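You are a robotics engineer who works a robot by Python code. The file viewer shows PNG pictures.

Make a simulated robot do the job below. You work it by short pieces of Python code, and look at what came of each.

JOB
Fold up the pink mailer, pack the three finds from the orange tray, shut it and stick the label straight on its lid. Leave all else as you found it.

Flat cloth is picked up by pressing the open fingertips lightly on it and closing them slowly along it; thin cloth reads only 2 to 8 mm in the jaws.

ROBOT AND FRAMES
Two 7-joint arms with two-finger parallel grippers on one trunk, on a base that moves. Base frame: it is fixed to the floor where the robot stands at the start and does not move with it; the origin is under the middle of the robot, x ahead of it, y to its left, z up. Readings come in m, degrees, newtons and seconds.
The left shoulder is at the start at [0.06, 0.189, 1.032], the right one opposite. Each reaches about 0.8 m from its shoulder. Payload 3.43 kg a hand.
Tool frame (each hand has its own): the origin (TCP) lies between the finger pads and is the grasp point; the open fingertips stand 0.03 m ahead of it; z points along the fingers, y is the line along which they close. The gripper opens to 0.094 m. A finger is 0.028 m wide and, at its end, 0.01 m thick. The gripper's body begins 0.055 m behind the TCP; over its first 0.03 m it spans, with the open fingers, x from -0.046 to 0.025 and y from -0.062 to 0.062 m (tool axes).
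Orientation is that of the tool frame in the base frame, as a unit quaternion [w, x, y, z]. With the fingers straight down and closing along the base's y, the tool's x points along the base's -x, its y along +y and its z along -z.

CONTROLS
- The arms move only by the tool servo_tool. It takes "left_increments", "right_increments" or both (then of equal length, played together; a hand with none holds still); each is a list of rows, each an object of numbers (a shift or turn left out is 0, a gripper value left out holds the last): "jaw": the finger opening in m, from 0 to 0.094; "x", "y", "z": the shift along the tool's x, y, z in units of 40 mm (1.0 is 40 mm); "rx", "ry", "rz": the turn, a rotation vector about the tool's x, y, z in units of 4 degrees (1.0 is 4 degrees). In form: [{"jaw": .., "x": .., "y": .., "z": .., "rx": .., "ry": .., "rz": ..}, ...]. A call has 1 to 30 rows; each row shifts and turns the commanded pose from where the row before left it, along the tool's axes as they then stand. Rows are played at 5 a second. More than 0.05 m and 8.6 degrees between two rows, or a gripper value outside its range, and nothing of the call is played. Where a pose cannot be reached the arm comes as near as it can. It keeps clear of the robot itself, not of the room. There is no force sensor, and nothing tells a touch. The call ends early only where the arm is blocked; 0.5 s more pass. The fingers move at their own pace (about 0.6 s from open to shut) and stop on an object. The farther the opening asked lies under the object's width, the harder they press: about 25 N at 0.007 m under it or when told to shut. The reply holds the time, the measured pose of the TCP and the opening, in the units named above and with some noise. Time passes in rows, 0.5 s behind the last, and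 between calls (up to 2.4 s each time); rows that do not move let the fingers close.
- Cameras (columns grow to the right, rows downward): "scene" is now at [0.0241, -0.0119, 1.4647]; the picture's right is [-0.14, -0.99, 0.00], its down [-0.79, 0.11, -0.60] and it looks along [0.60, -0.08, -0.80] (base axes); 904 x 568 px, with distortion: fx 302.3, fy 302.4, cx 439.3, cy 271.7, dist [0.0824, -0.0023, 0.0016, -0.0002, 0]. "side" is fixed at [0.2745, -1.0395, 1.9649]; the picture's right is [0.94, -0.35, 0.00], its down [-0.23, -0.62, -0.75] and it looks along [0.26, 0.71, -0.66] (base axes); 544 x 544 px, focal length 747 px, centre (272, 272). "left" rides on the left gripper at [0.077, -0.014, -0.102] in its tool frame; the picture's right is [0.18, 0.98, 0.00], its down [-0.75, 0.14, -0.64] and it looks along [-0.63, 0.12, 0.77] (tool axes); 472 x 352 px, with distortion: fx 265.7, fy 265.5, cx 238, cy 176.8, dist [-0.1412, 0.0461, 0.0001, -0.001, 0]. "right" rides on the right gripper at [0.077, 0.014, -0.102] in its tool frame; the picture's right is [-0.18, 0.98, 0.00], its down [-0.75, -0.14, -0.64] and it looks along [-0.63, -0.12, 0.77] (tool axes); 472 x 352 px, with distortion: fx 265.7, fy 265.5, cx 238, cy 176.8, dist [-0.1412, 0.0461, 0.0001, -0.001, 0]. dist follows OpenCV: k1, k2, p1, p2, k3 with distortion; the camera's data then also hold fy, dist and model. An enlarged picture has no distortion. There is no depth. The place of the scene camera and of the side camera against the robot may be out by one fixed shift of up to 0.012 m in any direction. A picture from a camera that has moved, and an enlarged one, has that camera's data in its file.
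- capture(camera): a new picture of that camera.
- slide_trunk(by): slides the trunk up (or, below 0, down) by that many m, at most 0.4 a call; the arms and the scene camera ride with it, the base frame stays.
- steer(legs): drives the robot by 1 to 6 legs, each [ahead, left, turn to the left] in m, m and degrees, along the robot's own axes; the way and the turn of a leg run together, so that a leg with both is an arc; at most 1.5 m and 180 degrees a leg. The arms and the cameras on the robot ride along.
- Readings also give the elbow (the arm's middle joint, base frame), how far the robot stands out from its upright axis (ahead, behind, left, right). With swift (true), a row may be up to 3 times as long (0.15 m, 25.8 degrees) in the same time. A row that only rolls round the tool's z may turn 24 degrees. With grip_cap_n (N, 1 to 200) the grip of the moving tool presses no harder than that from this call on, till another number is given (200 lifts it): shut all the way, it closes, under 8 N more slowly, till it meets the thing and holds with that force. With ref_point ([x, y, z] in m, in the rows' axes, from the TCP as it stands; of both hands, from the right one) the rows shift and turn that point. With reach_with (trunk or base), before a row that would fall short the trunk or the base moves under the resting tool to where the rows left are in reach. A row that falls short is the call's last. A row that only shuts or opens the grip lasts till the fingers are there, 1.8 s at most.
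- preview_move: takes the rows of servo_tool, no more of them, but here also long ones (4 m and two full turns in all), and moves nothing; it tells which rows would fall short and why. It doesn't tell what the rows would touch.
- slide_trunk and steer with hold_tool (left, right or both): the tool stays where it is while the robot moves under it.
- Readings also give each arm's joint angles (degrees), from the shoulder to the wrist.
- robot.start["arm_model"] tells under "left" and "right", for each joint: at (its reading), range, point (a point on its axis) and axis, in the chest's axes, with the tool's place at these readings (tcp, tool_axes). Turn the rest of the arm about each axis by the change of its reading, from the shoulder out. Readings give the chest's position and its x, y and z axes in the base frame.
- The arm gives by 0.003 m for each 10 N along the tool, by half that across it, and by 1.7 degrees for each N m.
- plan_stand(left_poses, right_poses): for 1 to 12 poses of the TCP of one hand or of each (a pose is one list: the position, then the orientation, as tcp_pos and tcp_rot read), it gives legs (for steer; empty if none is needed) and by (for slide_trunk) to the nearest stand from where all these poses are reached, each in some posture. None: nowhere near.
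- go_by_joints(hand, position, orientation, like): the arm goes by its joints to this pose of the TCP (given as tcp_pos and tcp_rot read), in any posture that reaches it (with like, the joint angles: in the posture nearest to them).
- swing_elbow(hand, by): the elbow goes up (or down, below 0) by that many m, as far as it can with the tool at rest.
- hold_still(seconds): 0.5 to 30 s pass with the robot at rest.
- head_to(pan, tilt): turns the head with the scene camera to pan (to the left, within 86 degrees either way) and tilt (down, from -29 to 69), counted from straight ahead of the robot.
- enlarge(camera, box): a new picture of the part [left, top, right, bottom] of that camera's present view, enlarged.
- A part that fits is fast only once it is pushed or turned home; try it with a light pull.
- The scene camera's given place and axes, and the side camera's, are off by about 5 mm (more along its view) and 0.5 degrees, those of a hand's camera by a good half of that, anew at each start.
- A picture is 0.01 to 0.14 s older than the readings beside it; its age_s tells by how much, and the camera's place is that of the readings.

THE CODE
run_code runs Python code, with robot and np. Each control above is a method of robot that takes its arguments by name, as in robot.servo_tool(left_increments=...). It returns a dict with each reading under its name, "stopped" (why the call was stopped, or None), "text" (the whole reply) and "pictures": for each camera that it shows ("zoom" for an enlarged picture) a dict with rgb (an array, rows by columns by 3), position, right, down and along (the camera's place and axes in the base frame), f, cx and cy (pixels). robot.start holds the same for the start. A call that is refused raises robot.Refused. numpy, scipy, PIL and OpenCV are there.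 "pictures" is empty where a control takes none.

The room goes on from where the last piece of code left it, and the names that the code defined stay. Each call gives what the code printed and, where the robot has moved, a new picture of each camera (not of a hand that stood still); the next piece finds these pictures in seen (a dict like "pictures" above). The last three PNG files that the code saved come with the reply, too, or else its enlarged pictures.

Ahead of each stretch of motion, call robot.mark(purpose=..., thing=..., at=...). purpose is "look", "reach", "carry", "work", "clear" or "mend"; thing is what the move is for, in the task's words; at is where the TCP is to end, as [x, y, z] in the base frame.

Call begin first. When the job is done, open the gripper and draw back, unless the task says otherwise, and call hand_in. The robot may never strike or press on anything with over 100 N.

Request:
begin()

```text
The code runs in /workdir/runs/start0.
clock: 0.0
left_tcp_pos: [0.3939, 0.1274, 0.9485]
left_tcp_rot: [0.0, 0.0, 1.0, 0.0]
left_opening: 0.0942
left_joint angles: [-10.5, 7.6, 17.7, 108.9, 0.0, 45.8, 10.5]
left_elbow: [0.179, 0.17, 1.3195]
right_tcp_pos: [0.3064, -0.1678, 1.007]
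right_tcp_rot: [0.0, 0.001, 1.0, 0.0]
right_opening: 0.0942
right_joint angles: [-4.7, -10.5, 11.6, 125.5, 0.0, 53.4, 4.7]
right_elbow: [0.0672, -0.1865, 1.347]
trunk travel left (down, up): [-0.604, 0.386]
robot x, y, heading: [0.0029, 0.0023, 0.2]
stands out: [0.441, 0.23, 0.265, 0.26]
chest position: [0.0006, -0.0002, 1.0318]
chest axes: [[1.0, 0.0, -0.0008], [0.0, 1.0, 0.0001], [0.0008, -0.0001, 1.0]]
head pan, tilt: [-8.0, 52.7]
at 0 s; pictures: scene, right, left, side
```

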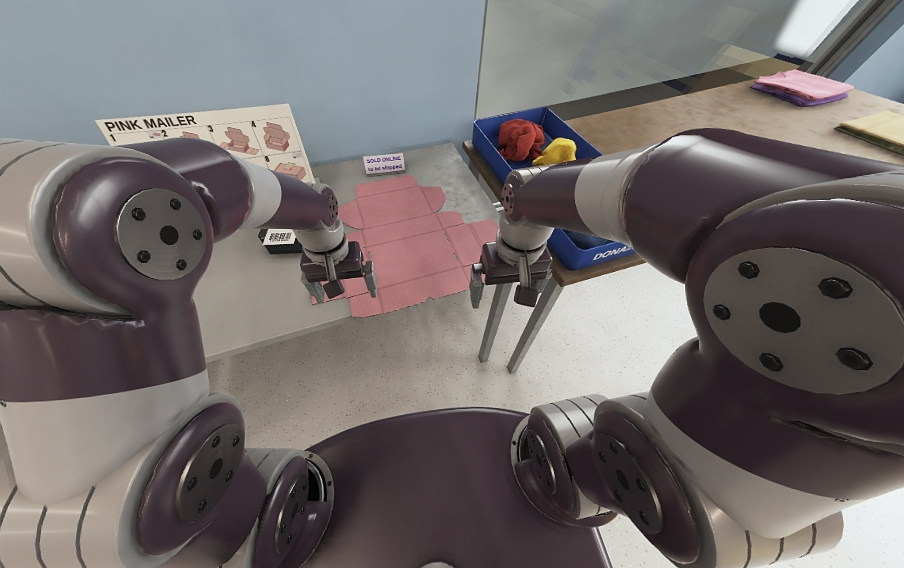

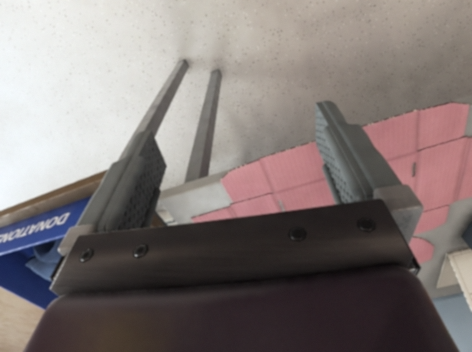

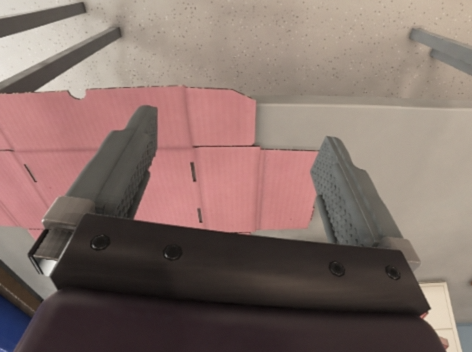

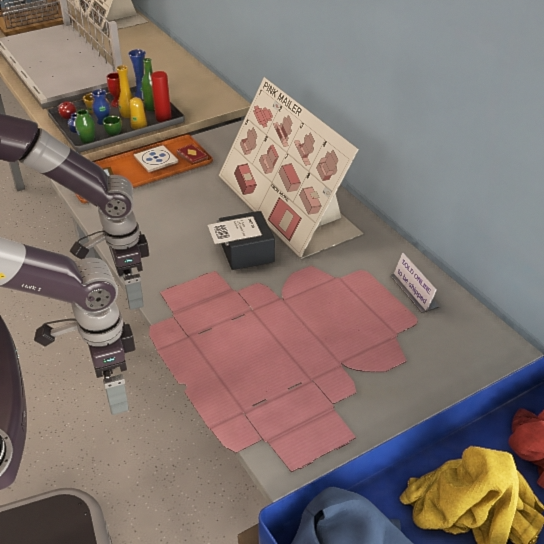

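```python
from PIL import Image
import json
r=robot.enlarge(camera='side',box=[210,70,370,260]); Image.fromarray(r['pictures']['zoom']['rgb']).save('a.png'); print(r['text'])
r=robot.enlarge(camera='side',box=[130,250,430,480]); Image.fromarray(r['pictures']['zoom']['rgb']).save('b.png')
r=robot.enlarge(camera='side',box=[70,120,290,280]); Image.fromarray(r['pictures']['zoom']['rgb']).save('c.png')
print(robot.start.keys())
print(robot.start['arm_model'])
```

```text
2.86 times; it has an f, cx and cy of its own
dict_keys(['stopped', 'text', 'clock', 'left_tcp_pos', 'left_tcp_rot', 'left_opening', 'left_joint angles', 'left_elbow', 'right_tcp_pos', 'right_tcp_rot', 'right_opening', 'right_joint angles', 'right_elbow', 'trunk travel left (down, up)', 'robot x, y, heading', 'stands out', 'chest position', 'chest axes', 'head pan, tilt', 'pictures', 'arm_model'])
{'left': {'at': [-10.47, 7.63, 17.67, 108.9, -0.01, 45.81, 10.47], 'range': [[-129.0, 129.0], [-18.0, 155.0], [-26.0, 95.0], [2.0, 147.0], [-164.0, 164.0], [-115.0, 55.0], [-172.0, 172.0]], 'point': [[0.0593, 0.1889, -0.0996], [0.0592, 0.189, 0.0004], [0.0798, 0.1851, 0.1578], [0.1772, 0.1671, 0.2866], [0.262, 0.1515, 0.2512], [0.3918, 0.1275, 0.1231], [0.3919, 0.1275, 0.0531]], 'axis': [[-0.0008, 0.0001, 1.0], [0.1816, 0.9834, 0.0], [0.1816, 0.9834, 0.0], [0.1816, 0.9834, 0.0], [-0.7056, 0.1303, 0.6965], [0.1817, 0.9833, 0.0001], [-0.0007, 0.0, 1.0]], 'slides': [False, False, False, False, False, False, False], 'tcp': [0.392, 0.1275, -0.0819], 'tool_axes': [[-1.0, 0.0001, -0.0007], [0.0001, 1.0, 0.0], [0.0007, 0.0, -1.0]]}, 'right': {'at': [-4.67, -10.52, 11.62, 125.52, -0.01, 53.38, 4.67], 'range': [[-129.0, 129.0], [-18.0, 155.0], [-26.0, 95.0], [2.0, 147.0], [-164.0, 164.0], [-115.0, 55.0], [-172.0, 172.0]], 'point':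 [[0.0593, -0.1887, -0.0995], [0.0592, -0.1887, 0.0005], [0.0302, -0.191, 0.1565], [0.0677, -0.188, 0.3146], [0.1575, -0.1806, 0.2909], [0.3047, -0.1686, 0.1813], [0.3048, -0.1686, 0.1113]], 'axis': [[0.0008, -0.0001, -1.0], [-0.0815, 0.9967, -0.0002], [-0.0815, 0.9967, -0.0002], [-0.0815, 0.9967, -0.0002], [0.8004, 0.0653, -0.596], [-0.0815, 0.9967, -0.0003], [0.0008, -0.0002, -1.0]], 'slides': [False, False, False, False, False, False, False], 'tcp': [0.3049, -0.1686, -0.0237], 'tool_axes': [[-1.0, -0.0001, -0.0008], [-0.0001, 1.0, -0.0002], [0.0008, -0.0002, -1.0]]}}
at 0 s; pictures: a.png, b.png, c.png
```

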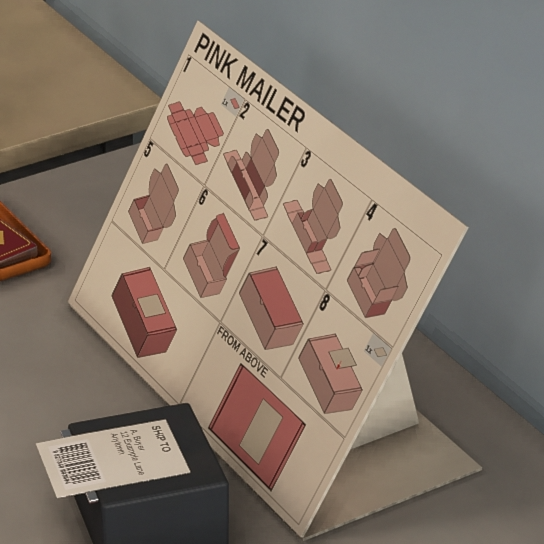

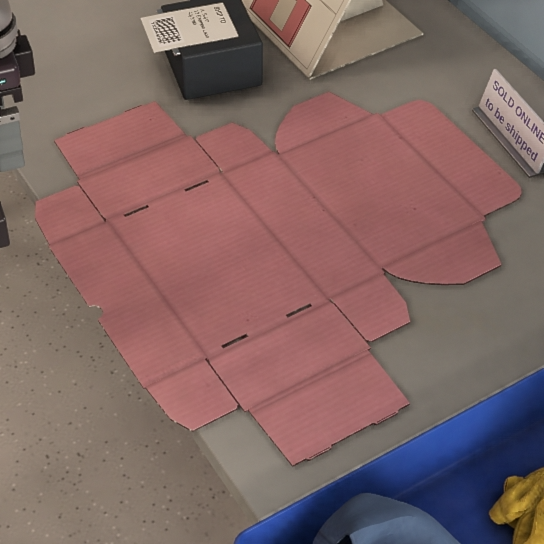

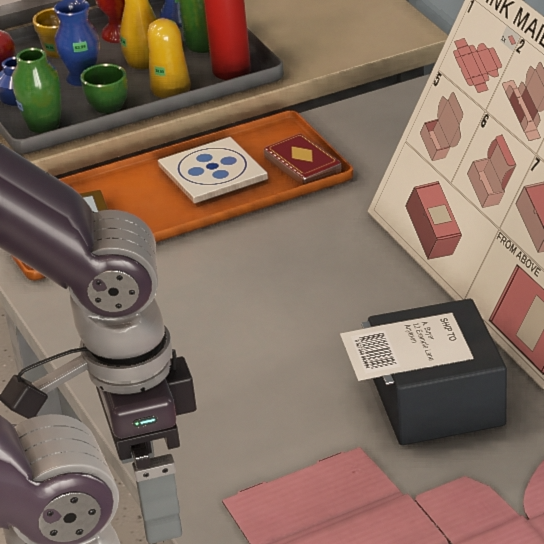

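```python
def zoom(cam,box,name=None,scale=1):
    r=robot.enlarge(camera=cam,box=box); p=r['pictures']['zoom']
    im=Image.fromarray(p['rgb'])
    if scale!=1: im=im.resize((int(im.width*scale),int(im.height*scale)),Image.LANCZOS)
    if name: im.save(name)
    return p
zoom('side',[240,85,330,175],'a.png',2)
zoom('side',[275,110,365,200],'b.png',2)
zoom('side',[225,150,325,250],'c.png',2)
```

```text
at 0 s; pictures: a.png, b.png, c.png
```

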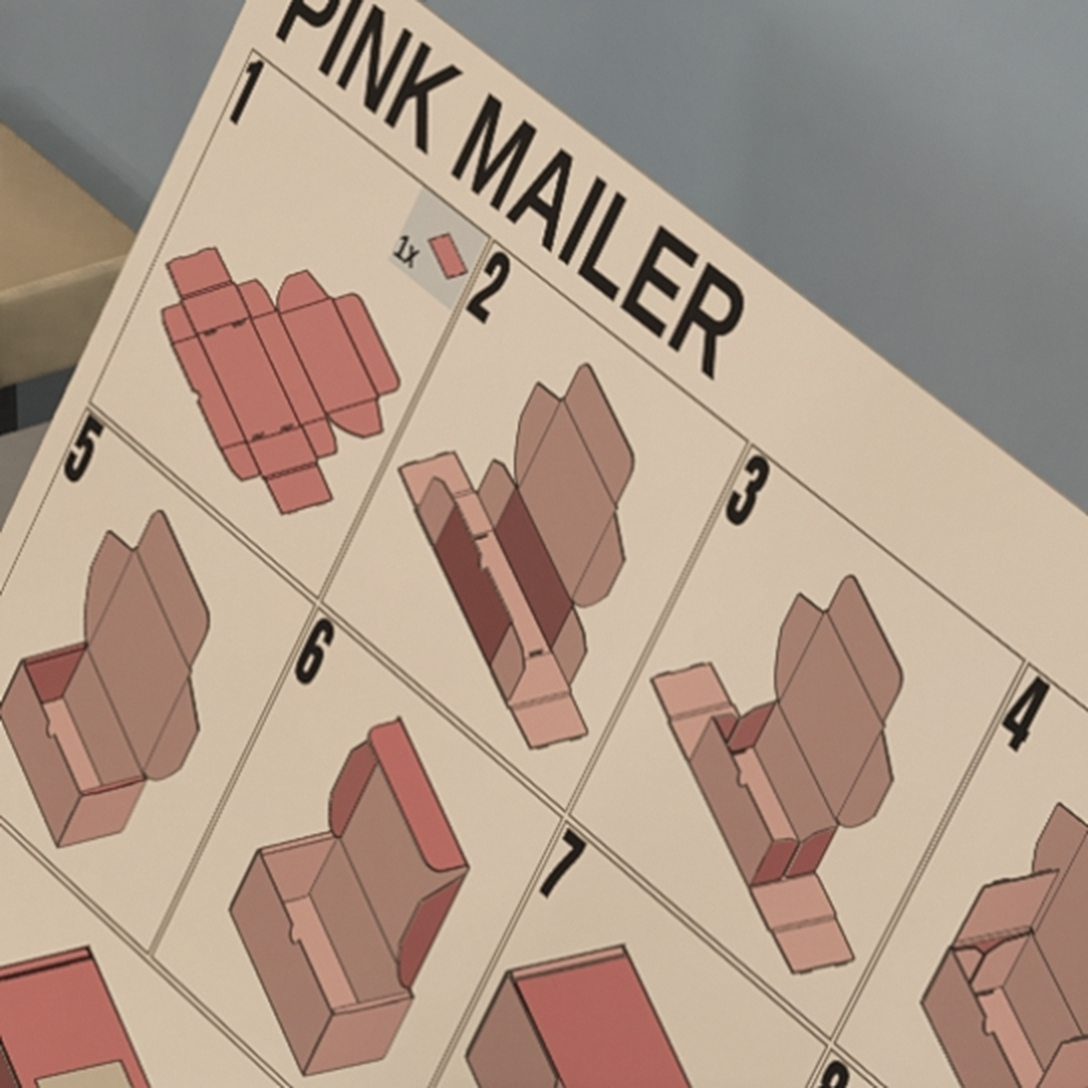

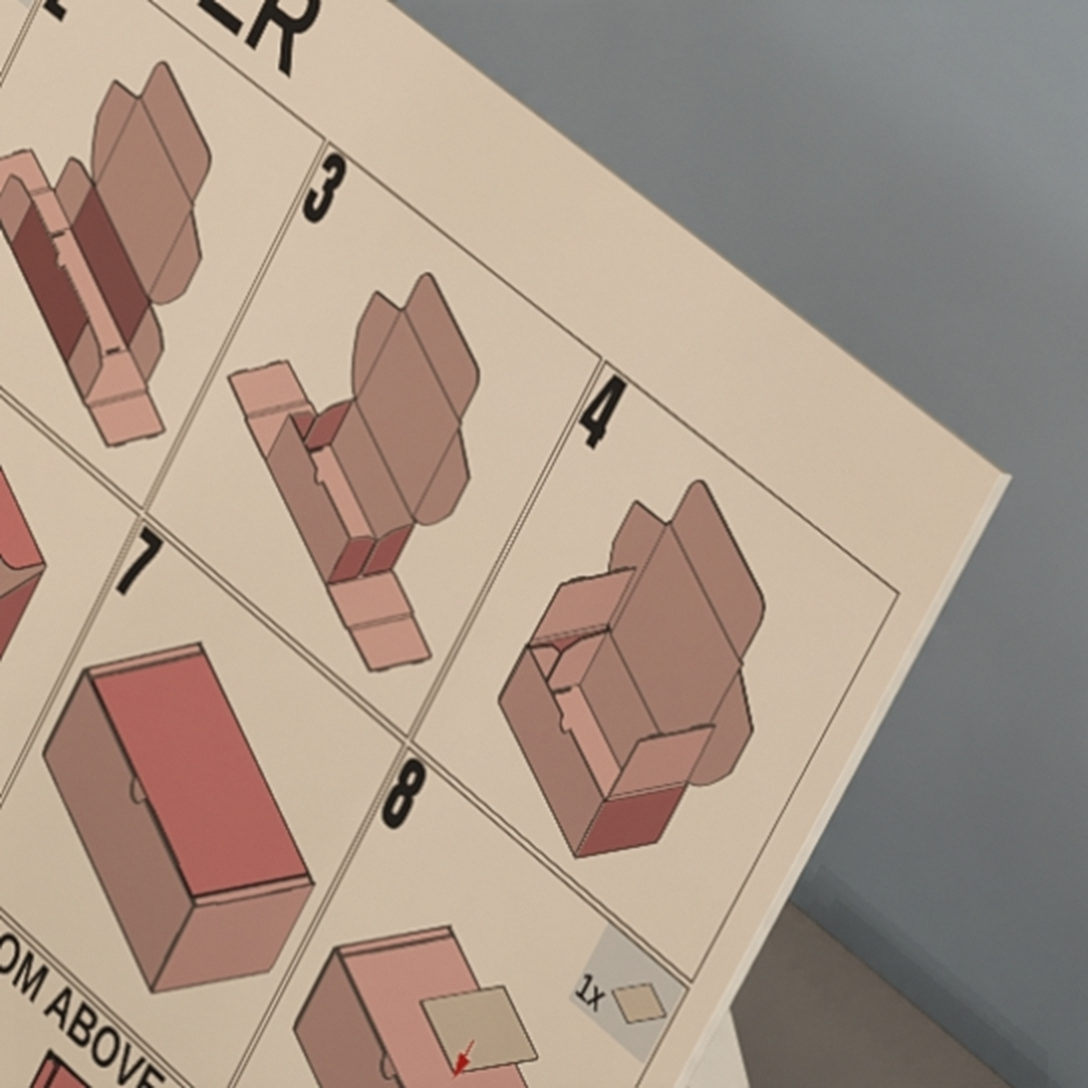

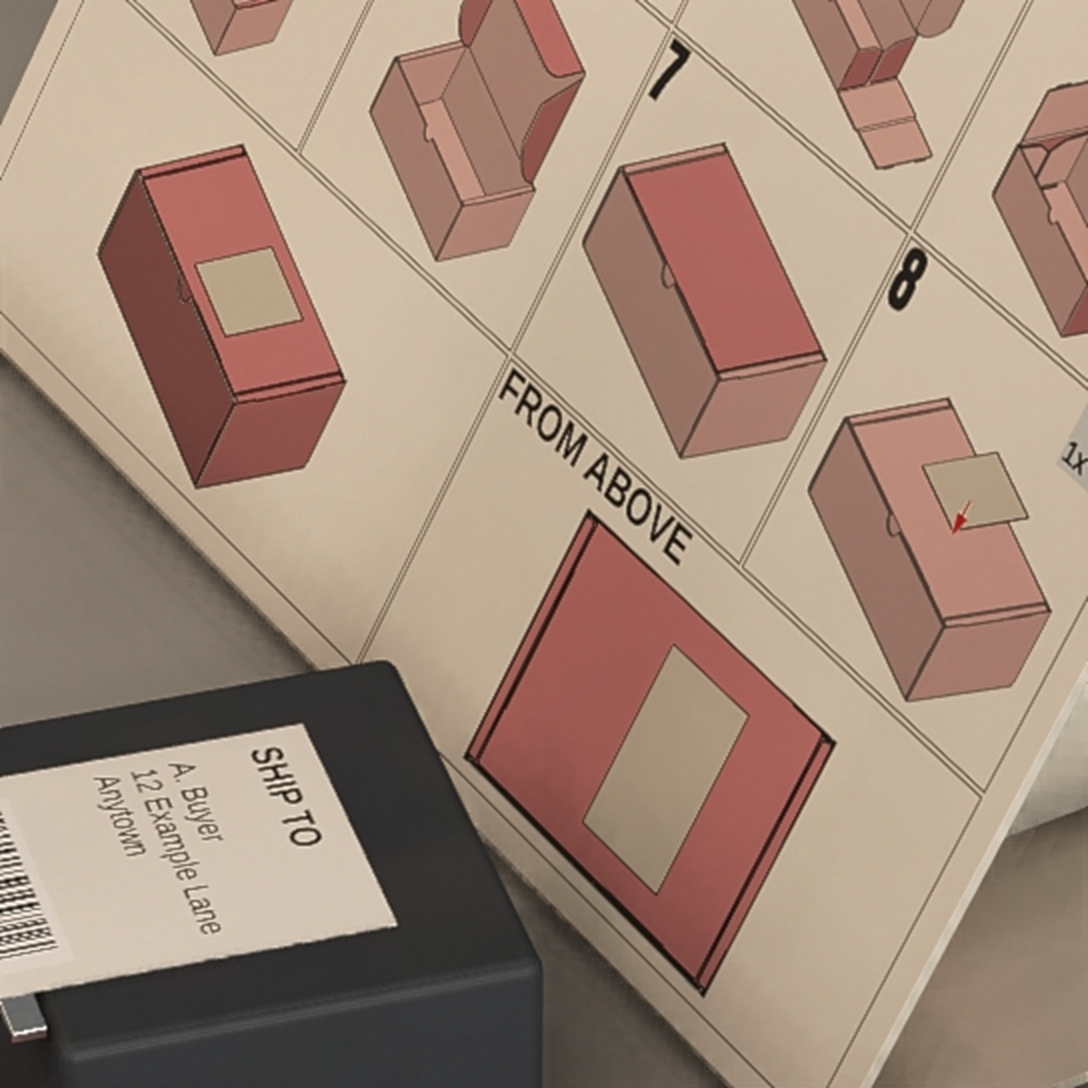

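```python
zoom('scene',[90,95,320,215],'a.png',1.5)
zoom('scene',[290,140,520,330],'b.png',1.5)
zoom('side',[130,250,430,480],'c.png',2)
```

```text
at 0 s; pictures: a.png, b.png, c.png
```

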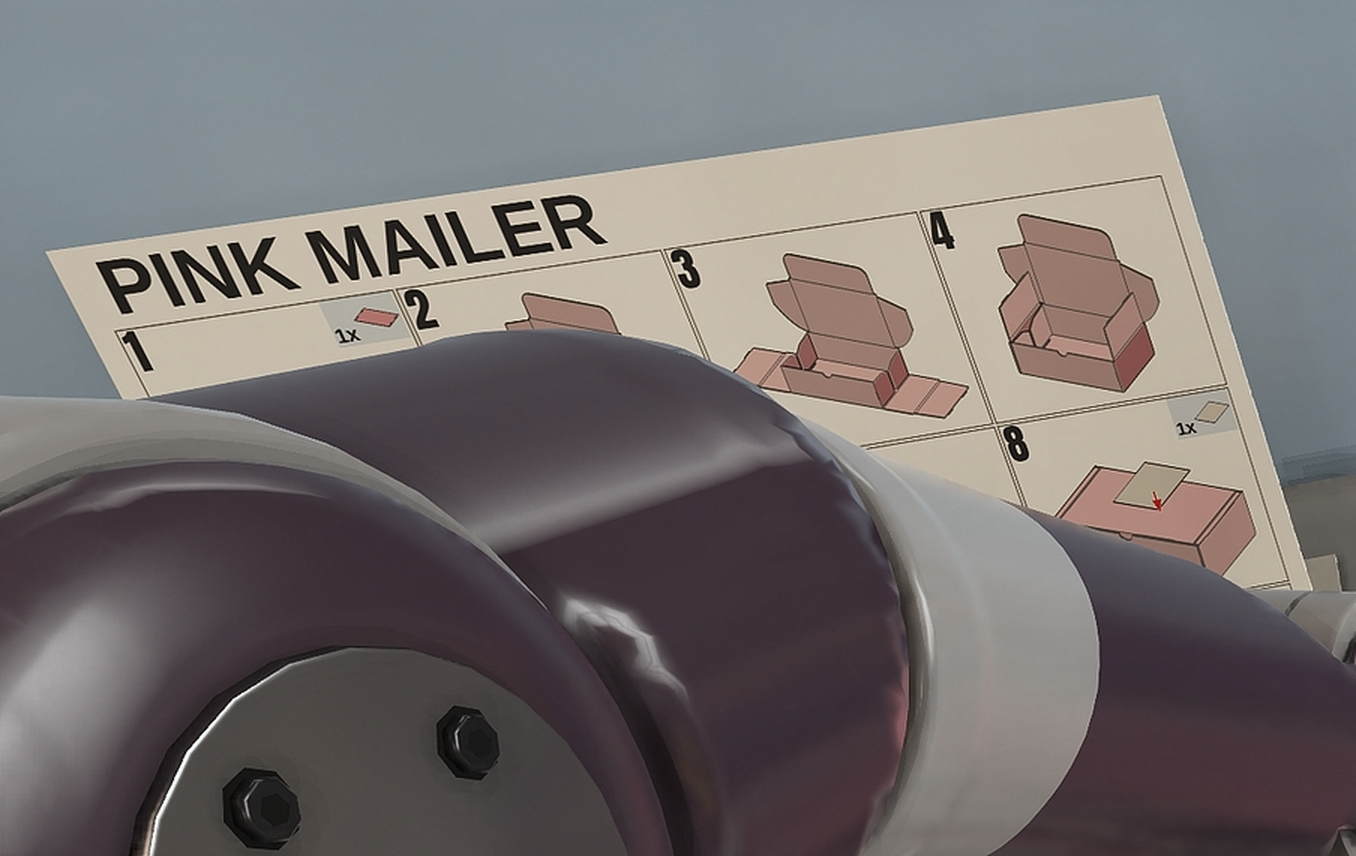

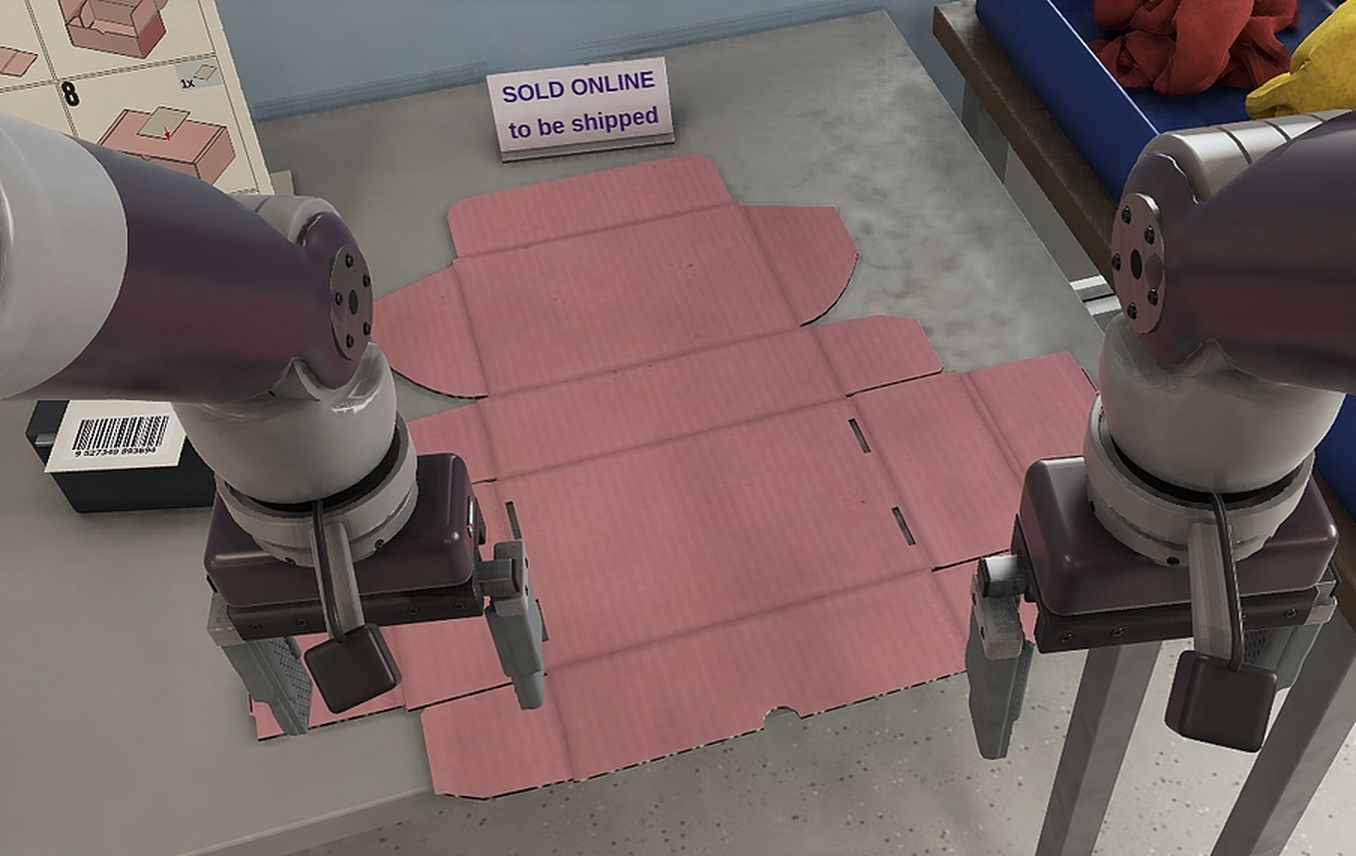

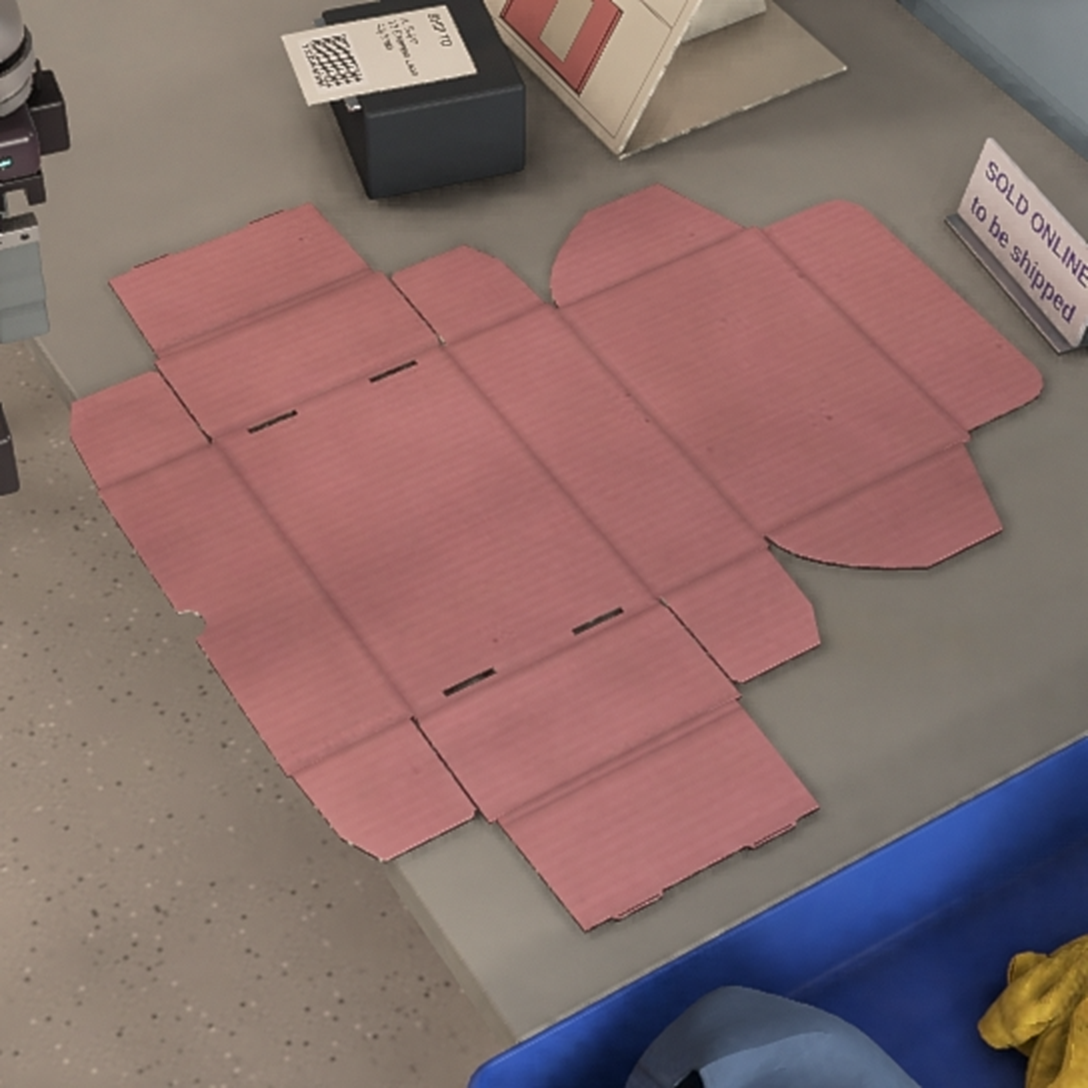

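```python
import cv2
from scipy.spatial.transform import Rotation as Rot
from scipy.optimize import least_squares
for k,v in robot.start['pictures'].items():
    print(k,{a:(b if a!='rgb' else b.shape) for a,b in v.items()})
PS=zoom('scene',[290,140,520,330]); PD=zoom('side',[130,250,430,480])
for p in (PS,PD): print({a:(b if a!='rgb' else b.shape) for a,b in p.items()})
PL=zoom('left',[0,40,400,300],'a.png',2.5); print({a:(b if a!='rgb' else b.shape) for a,b in PL.items()})
PR=zoom('right',[172,60,472,290],'b.png',2.5); print({a:(b if a!='rgb' else b.shape) for a,b in PR.items()})
```

```text
scene {'position': array([ 0.0241, -0.0119,  1.4647]), 'right': array([-0.1398, -0.9902,  0.    ]), 'down': array([-0.7886,  0.1114, -0.6047]), 'along': array([ 0.5987, -0.0846, -0.7965]), 'f': 302.3, 'cx': 439.3, 'cy': 271.7, 'fy': 302.4, 'dist': array([ 0.0824, -0.0023,  0.0016, -0.0002,  0.    ]), 'model': 'radial', 'age_s': 0.033, 'rgb': (568, 904, 3)}
right {'position': array([ 0.2301, -0.1542,  1.1086]), 'right': array([ 1.845e-01,  9.828e-01, -4.000e-04]), 'down': array([ 0.7551, -0.1414,  0.6402]), 'along': array([ 0.6291, -0.1184, -0.7682]), 'f': 265.7, 'cx': 238.0, 'cy': 176.8, 'fy': 265.5, 'dist': array([-1.412e-01,  4.610e-02,  1.000e-04, -1.000e-03,  0.000e+00]), 'model': 'radial', 'age_s': 0.046, 'rgb': (352, 472, 3)}
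left {'position': array([0.3168, 0.1127, 1.0508]), 'right': array([-1.849e-01,  9.827e-01,  4.000e-04]), 'down': array([0.7542, 0.1416, 0.6412]), 'along': array([ 0.6301,  0.1188, -0.7674]), 'f': 265.7, 'cx': 238.0, 'cy': 176.8, 'fy': 265.5, 'dist': array([-1.412e-01,  4.610e-02,  1.000e-04, -1.000e-03,  0.000e+00]), 'model': 'radial', 'age_s': 0.034, 'rgb': (352, 472, 3)}
side {'position': array([ 0.2745, -1.0395,  1.9649]), 'right': array([ 0.9384, -0.3454,  0.    ]), 'down': array([-0.2274, -0.6179, -0.7527]), 'along': array([ 0.26  ,  0.7063, -0.6584]), 'f': 747.3, 'cx': 272.0, 'cy': 272.0, 'age_s': 0.027, 'rgb': (544, 544, 3)}
{'position': array([ 0.0241, -0.0119,  1.4647]), 'right': array([-0.1398, -0.9902,  0.    ]), 'down': array([-0.7886,  0.1114, -0.6047]), 'along': array([ 0.5987, -0.0846, -0.7965]), 'f': 918.4, 'cx': 552.5, 'cy': 394.4, 'age_s': 0.033, 'rgb': (571, 904, 3)}
{'position': array([ 0.2745, -1.0395,  1.9649]), 'right': array([ 0.9384, -0.3454,  0.    ]), 'down': array([-0.2274, -0.6179, -0.7527]), 'along': array([ 0.26  ,  0.7063, -0.6584]), 'f': 1355.1, 'cx': 257.5, 'cy': 103.4, 'age_s': 0.027, 'rgb': (544, 544, 3)}
{'position': array([0.3168, 0.1127, 1.0508]), 'right': array([-1.849e-01,  9.827e-01,  4.000e-04]), 'down': array([0.7542, 0.1416, 0.6412]), 'along': array([ 0.6301,  0.1188, -0.7674]), 'f': 283.7, 'cx': 283.3, 'cy': 183.6, 'age_s': 0.034, 'rgb': (351, 472, 3)}
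{'position': array([ 0.2301, -0.1542,  1.1086]), 'right': array([ 1.845e-01,  9.828e-01, -4.000e-04]), 'down': array([ 0.7551, -0.1414,  0.6402]), 'along': array([ 0.6291, -0.1184, -0.7682]), 'f': 362.3, 'cx': 105.1, 'cy': 178.3, 'age_s': 0.046, 'rgb': (351, 472, 3)}
at 0 s; pictures: a.png, b.png
```

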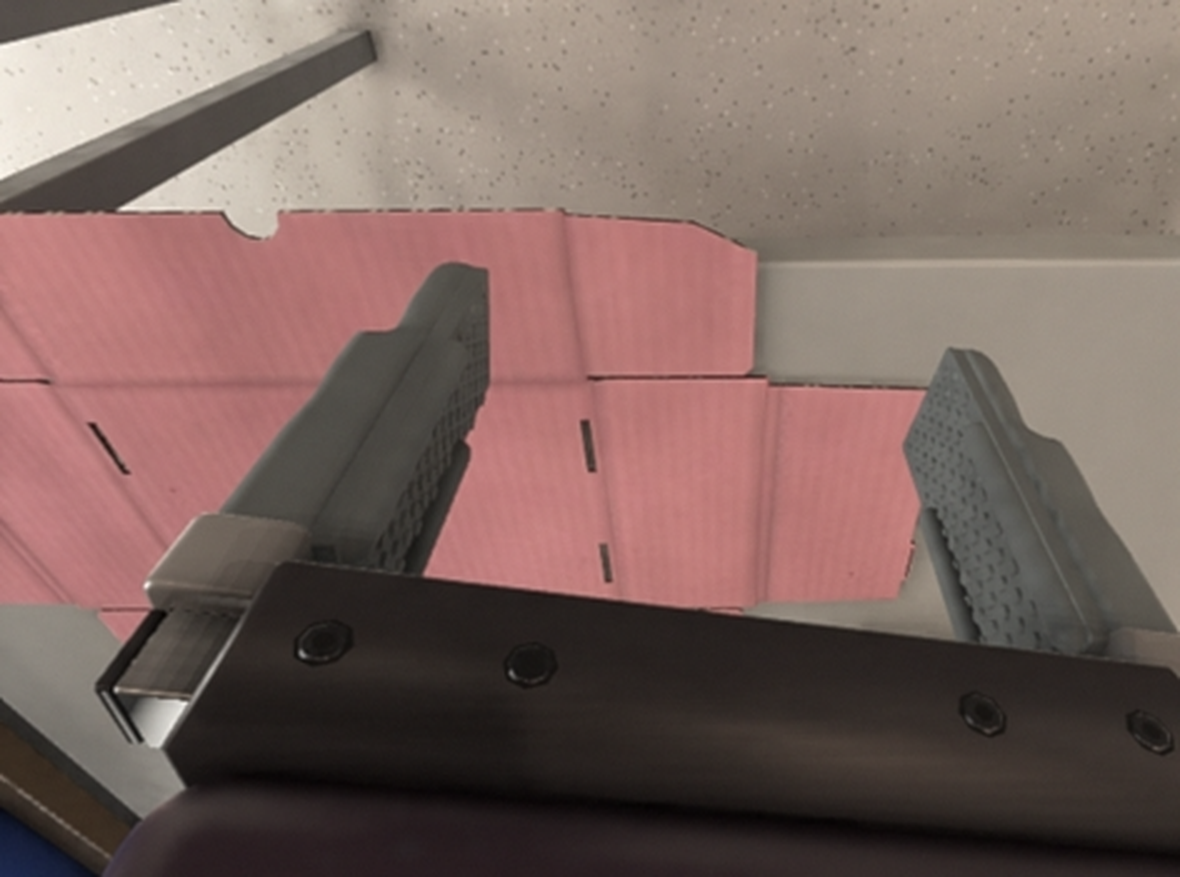

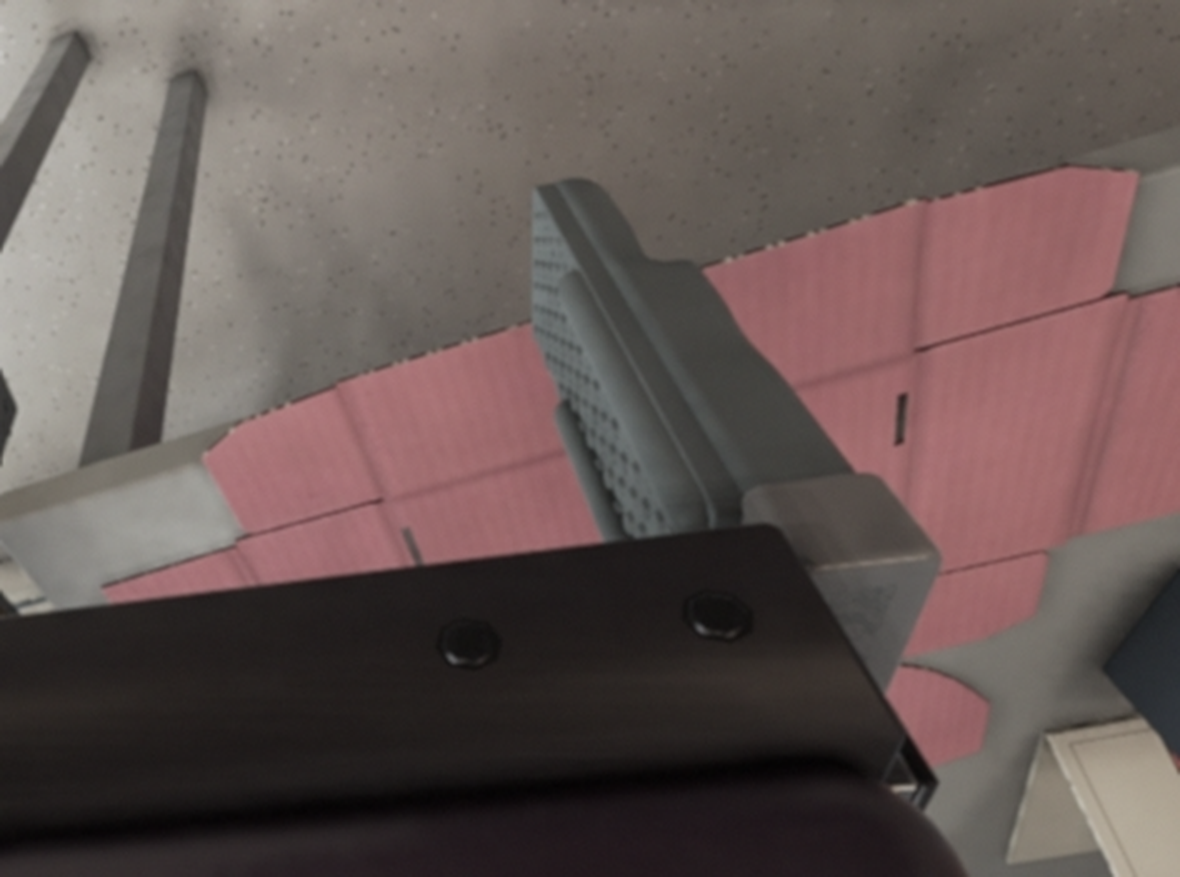

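```python
def ray(p,uv,s=1):
    u,v=(np.array(uv,float)+0.5)/s-0.5 if s!=1 else uv
    x=(u-p['cx'])/p['f']; y=(v-p['cy'])/p.get('fy',p['f'])
    if 'dist' in p and p['dist'] is not None:
        x,y=cv2.undistortPoints(np.array([[[x,y]]],float),np.eye(3),np.array(p['dist'],float)).ravel()
    d=np.array(p['right'])*x+np.array(p['down'])*y+np.array(p['along'])
    return np.array(p['position'],float),d/np.linalg.norm(d)
def tri(obs):
    A=np.zeros((3,3));b=np.zeros(3);R=[]
    for o in obs:
        c,d=ray(*o);M=np.eye(3)-np.outer(d,d);A+=M;b+=M@c;R.append((c,M))
    X=np.linalg.solve(A,b)
    return X,[round(float(np.linalg.norm(M@(X-c))*1000),1) for c,M in R]
def onz(p,uv,z,s=1):
    c,d=ray(p,uv,s);return c+d*(z-c[2])/d[2]
def proj(p,X,s=1):
    X=np.atleast_2d(X)-p['position']
    P=np.stack([X@p['right'],X@p['down'],X@p['along']],1)
    xy=P[:,:2]/P[:,2:]
    if 'dist' in p and p['dist'] is not None:
        xy=cv2.projectPoints(P,np.zeros(3),np.zeros(3),np.eye(3),np.array(p['dist'],float))[0][:,0]
    uv=xy*[p['f'],p.get('fy',p['f'])]+[p['cx'],p['cy']]
    return (uv+0.5)*s-0.5
np.set_printoptions(precision=4,suppress=True,linewidth=150)
O={'slotRN':[(PS,(904,526),1.5),(PD,(469,682),2),(PL,(108,448),2.5),(PR,(412,546),2.5)],
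'slotLN':[(PD,(272,422),2),(PL,(588,446),2.5),(PR,(901,419),2.5)],
'slotLF':[(PS,(512,520),1.5),(PD,(393,371),2),(PL,(605,563),2.5)],
'slotRF':[(PS,(859,436),1.5),(PD,(598,621),2)],
'RN':[(PS,(933,569),1.5),(PD,(413,717),2),(PL,(50,382),2.5),(PR,(382,499),2.5)],
'LN':[(PD,(211,441),2),(PL,(590,378),2.5),(PR,(916,351),2.5)],
'LF':[(PS,(497,480),1.5),(PD,(443,343),2)],
'RF':[(PS,(847,396),1.5),(PD,(662,599),2)],
'earL':[(PS,(434,793),1.5),(PD,(72,403),2),(PL,(756,252),2.5),(PR,(1138,172),2.5)],
}
for k,o in O.items():
    print(k,*tri(o))
    h=[x for x in o if x[0] is PL or x[0] is PR]
    if len(h)==2: print('   hands',*tri(h))
```

```text
slotRN [ 0.5817 -0.138   0.7818] [2.2, 3.0, 4.2, 4.4]
   hands [ 0.5899 -0.1412  0.7732] [2.1, 2.1]
slotLN [0.537  0.0921 0.7815] [3.6, 3.8, 5.4]
   hands [0.5479 0.0943 0.7702] [1.3, 1.3]
slotLF [0.6181 0.1099 0.7857] [1.9, 2.4, 1.0]
slotRF [ 0.6616 -0.1226  0.7865] [0.3, 0.3]
RN [ 0.5449 -0.1502  0.7818] [1.8, 2.8, 4.0, 3.9]
   hands [ 0.5519 -0.1534  0.7739] [2.0, 2.0]
LN [0.4985 0.0898 0.7806] [4.2, 3.7, 5.8]
   hands [0.5086 0.0919 0.7685] [0.7, 0.7]
LF [0.6531 0.1187 0.7884] [1.0, 1.0]
RF [ 0.7014 -0.1202  0.786 ] [0.1, 0.1]
earL [0.4284 0.1527 0.7786] [2.8, 4.8, 1.5, 5.9]
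   hands [0.4346 0.1548 0.7679] [0.2, 0.2]
at 0 s; pictures: none, as the robot has not moved
```

```python
def frame(c,deg):
    a=np.radians(deg); return np.array(c,float),np.array([[np.cos(a),-np.sin(a),0],[np.sin(a),np.cos(a),0],[0,0,1]])
def ortho(p,c,deg,ur,vr,res=0.0005,grid=0.02,name=None):
    c,R=frame(c,deg)
    us=np.arange(ur[1],ur[0],-res); vs=np.arange(vr[1],vr[0],-res)
    U,V=np.meshgrid(us,vs,indexing='ij')
    X=c+np.stack([U.ravel(),V.ravel(),0*U.ravel()],1)@R.T
    uv=proj(p,X).astype(np.float32).reshape(U.shape+(2,))
    im=cv2.remap(p['rgb'],uv[...,0],uv[...,1],cv2.INTER_CUBIC)
    im=np.ascontiguousarray(im)
    if grid:
        ov=im.copy()
        for u in np.arange(np.ceil(ur[0]/grid),ur[1]/grid)*grid:
            y=int(round((ur[1]-u)/res)); cv2.line(ov,(0,y),(im.shape[1],y),(0,255,255),1); cv2.putText(im,'%d'%round(u*1000),(2,y-2),0,0.4,(255,255,0),1); cv2.putText(ov,'%d'%round(u*1000),(2,y-2),0,0.4,(255,255,0),1)
        for v in np.arange(np.ceil(vr[0]/grid),vr[1]/grid)*grid:
            x=int(round((vr[1]-v)/res)); cv2.line(ov,(x,0),(x,im.shape[0]),(0,255,255),1); cv2.putText(im,'%d'%round(v*1000),(x+2,12),0,0.35,(255,255,0),1); cv2.putText(ov,'%d'%round(v*1000),(x+2,12),0,0.35,(255,255,0),1)
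        im=cv2.addWeighted(im,0.78,ov,0.22,0)
    if name: Image.fromarray(im).save(name)
    return im
ortho(PD,[0.6,-0.016,0.783],10.8,(-0.2,0.44),(-0.34,0.34),name='a.png')
ortho(PS,[0.6,-0.016,0.783],10.8,(-0.2,0.44),(-0.34,0.34),name='b.png')
ortho(robot.start['pictures']['side'],[0.6,-0.016,0.783],10.8,(-0.3,0.6),(-0.5,1.0),res=0.001,grid=0.05,name='c.png');
```

```text
at 0 s; pictures: a.png, b.png, c.png
```

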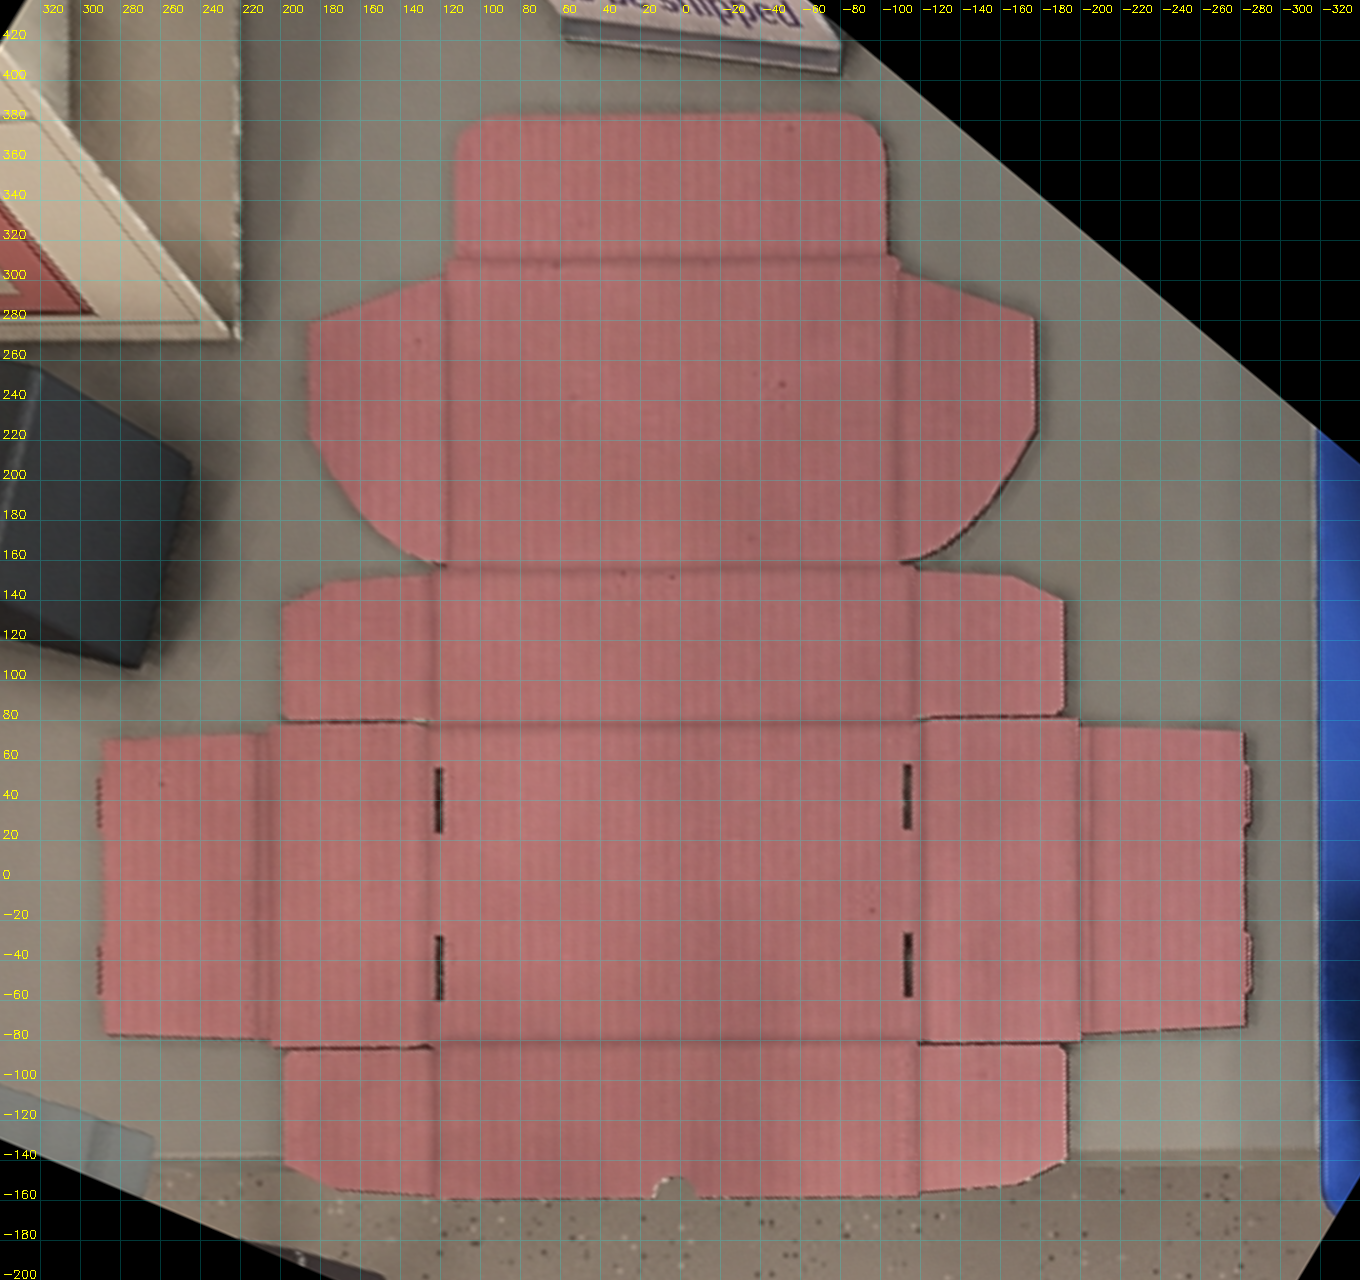

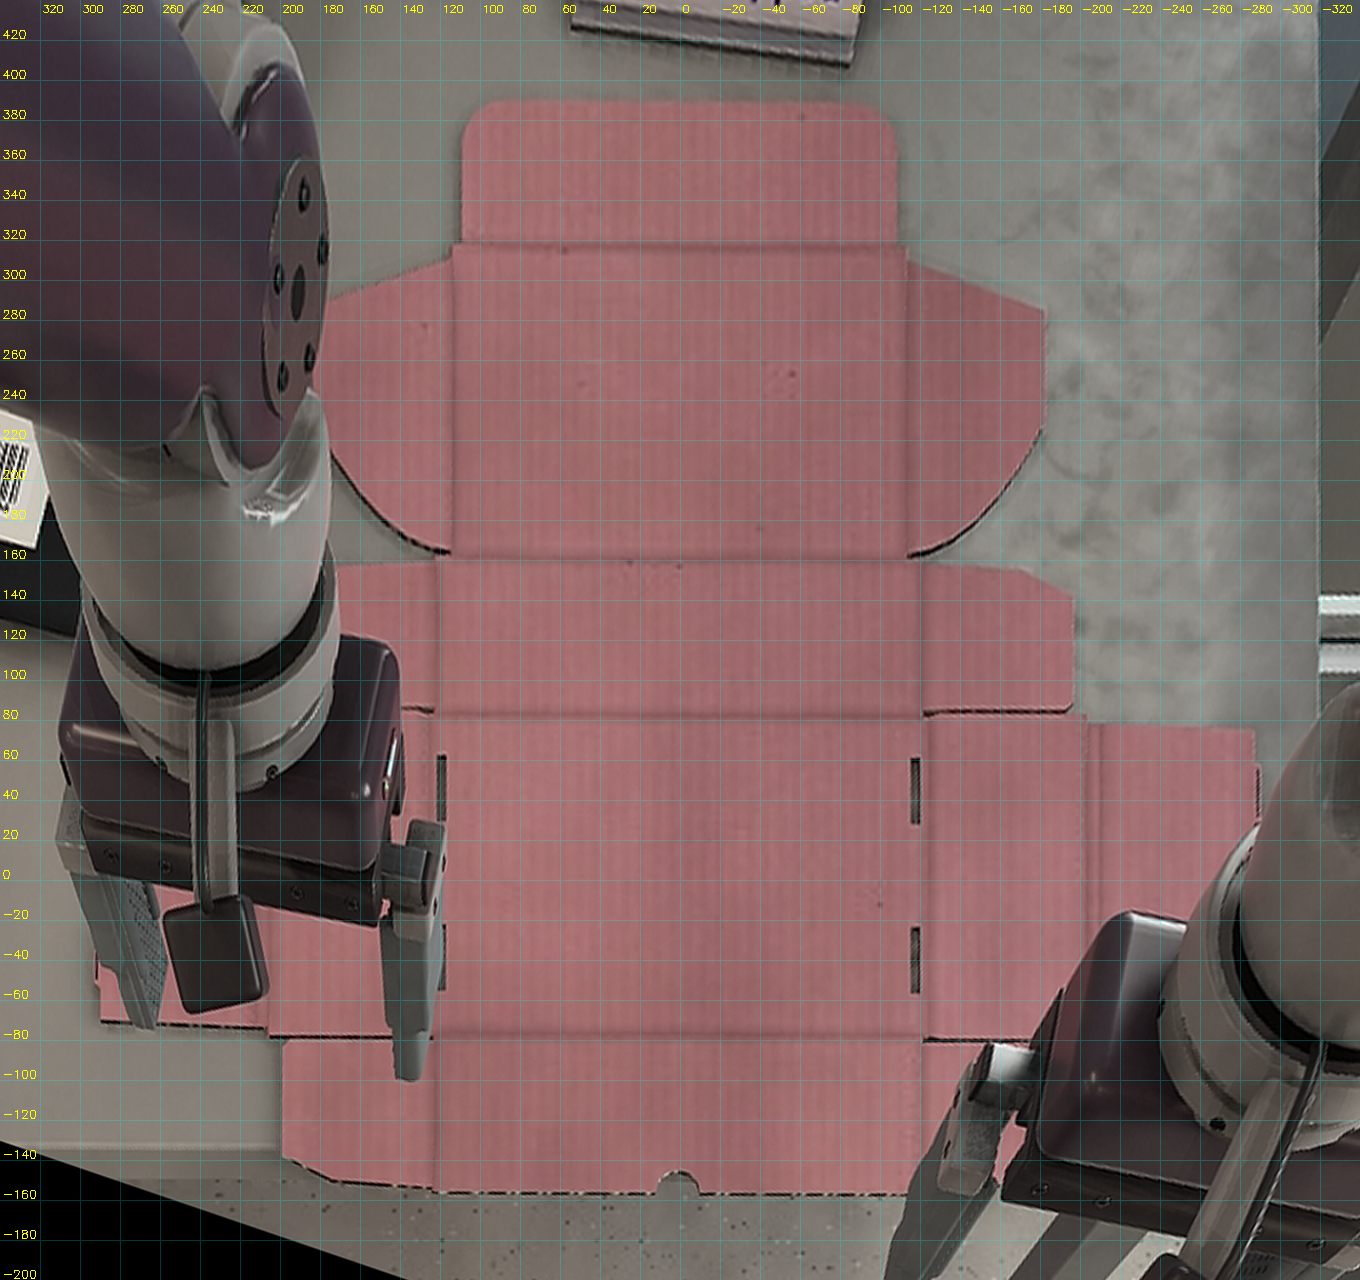

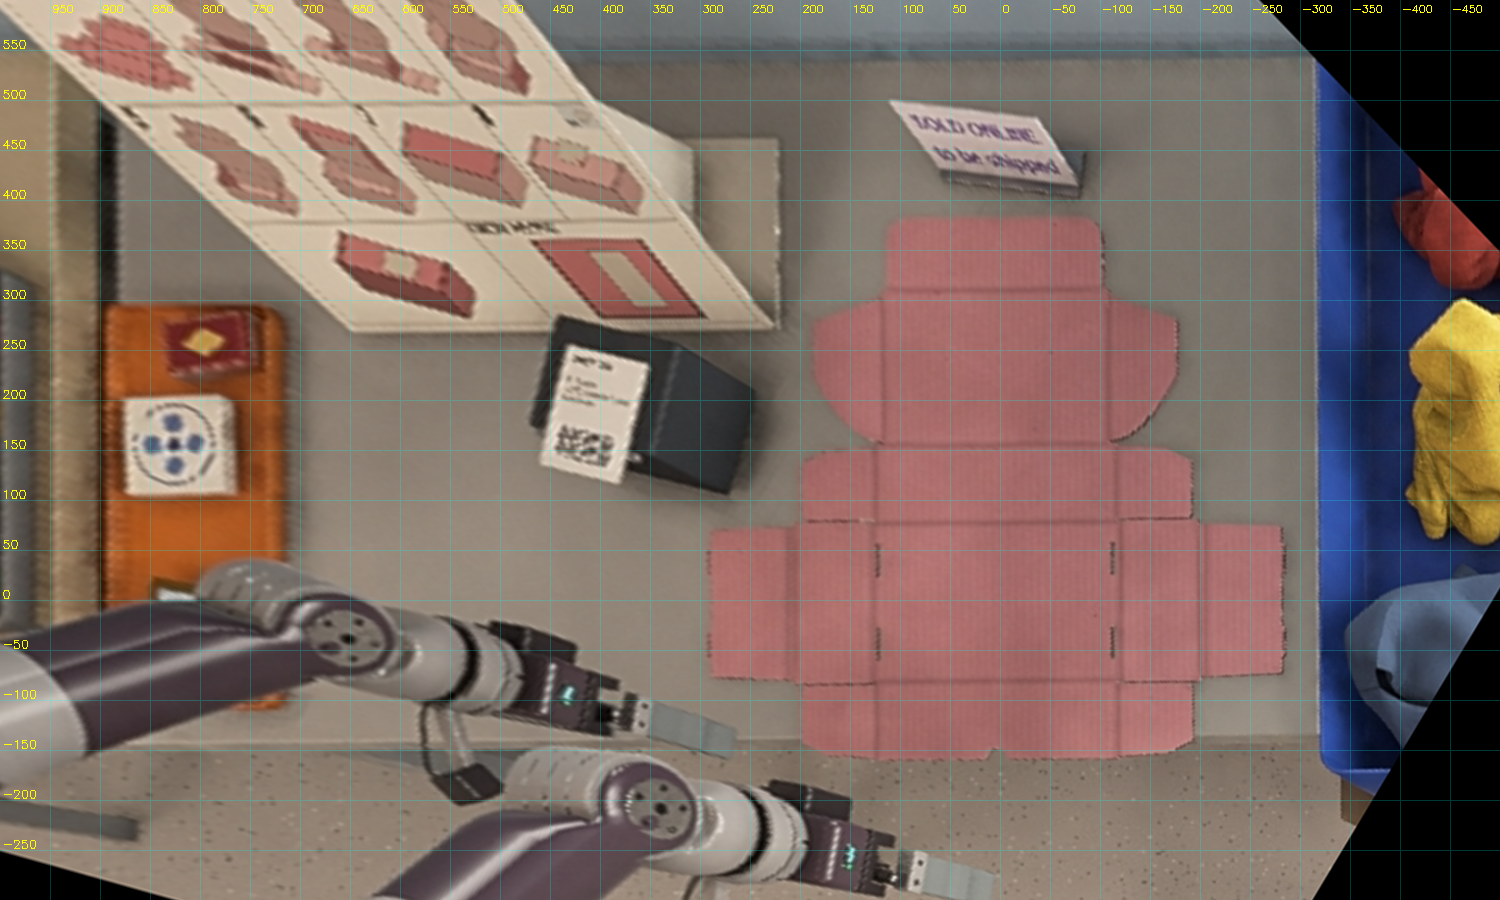

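```python
G1=zoom('side',[20,240,200,420],'a.png',2)
G2=zoom('scene',[455,150,605,320],'b.png',1.5)
G3=zoom('scene',[280,170,400,320],'c.png',1.5)
```

```text
at 0 s; pictures: a.png, b.png, c.png
```

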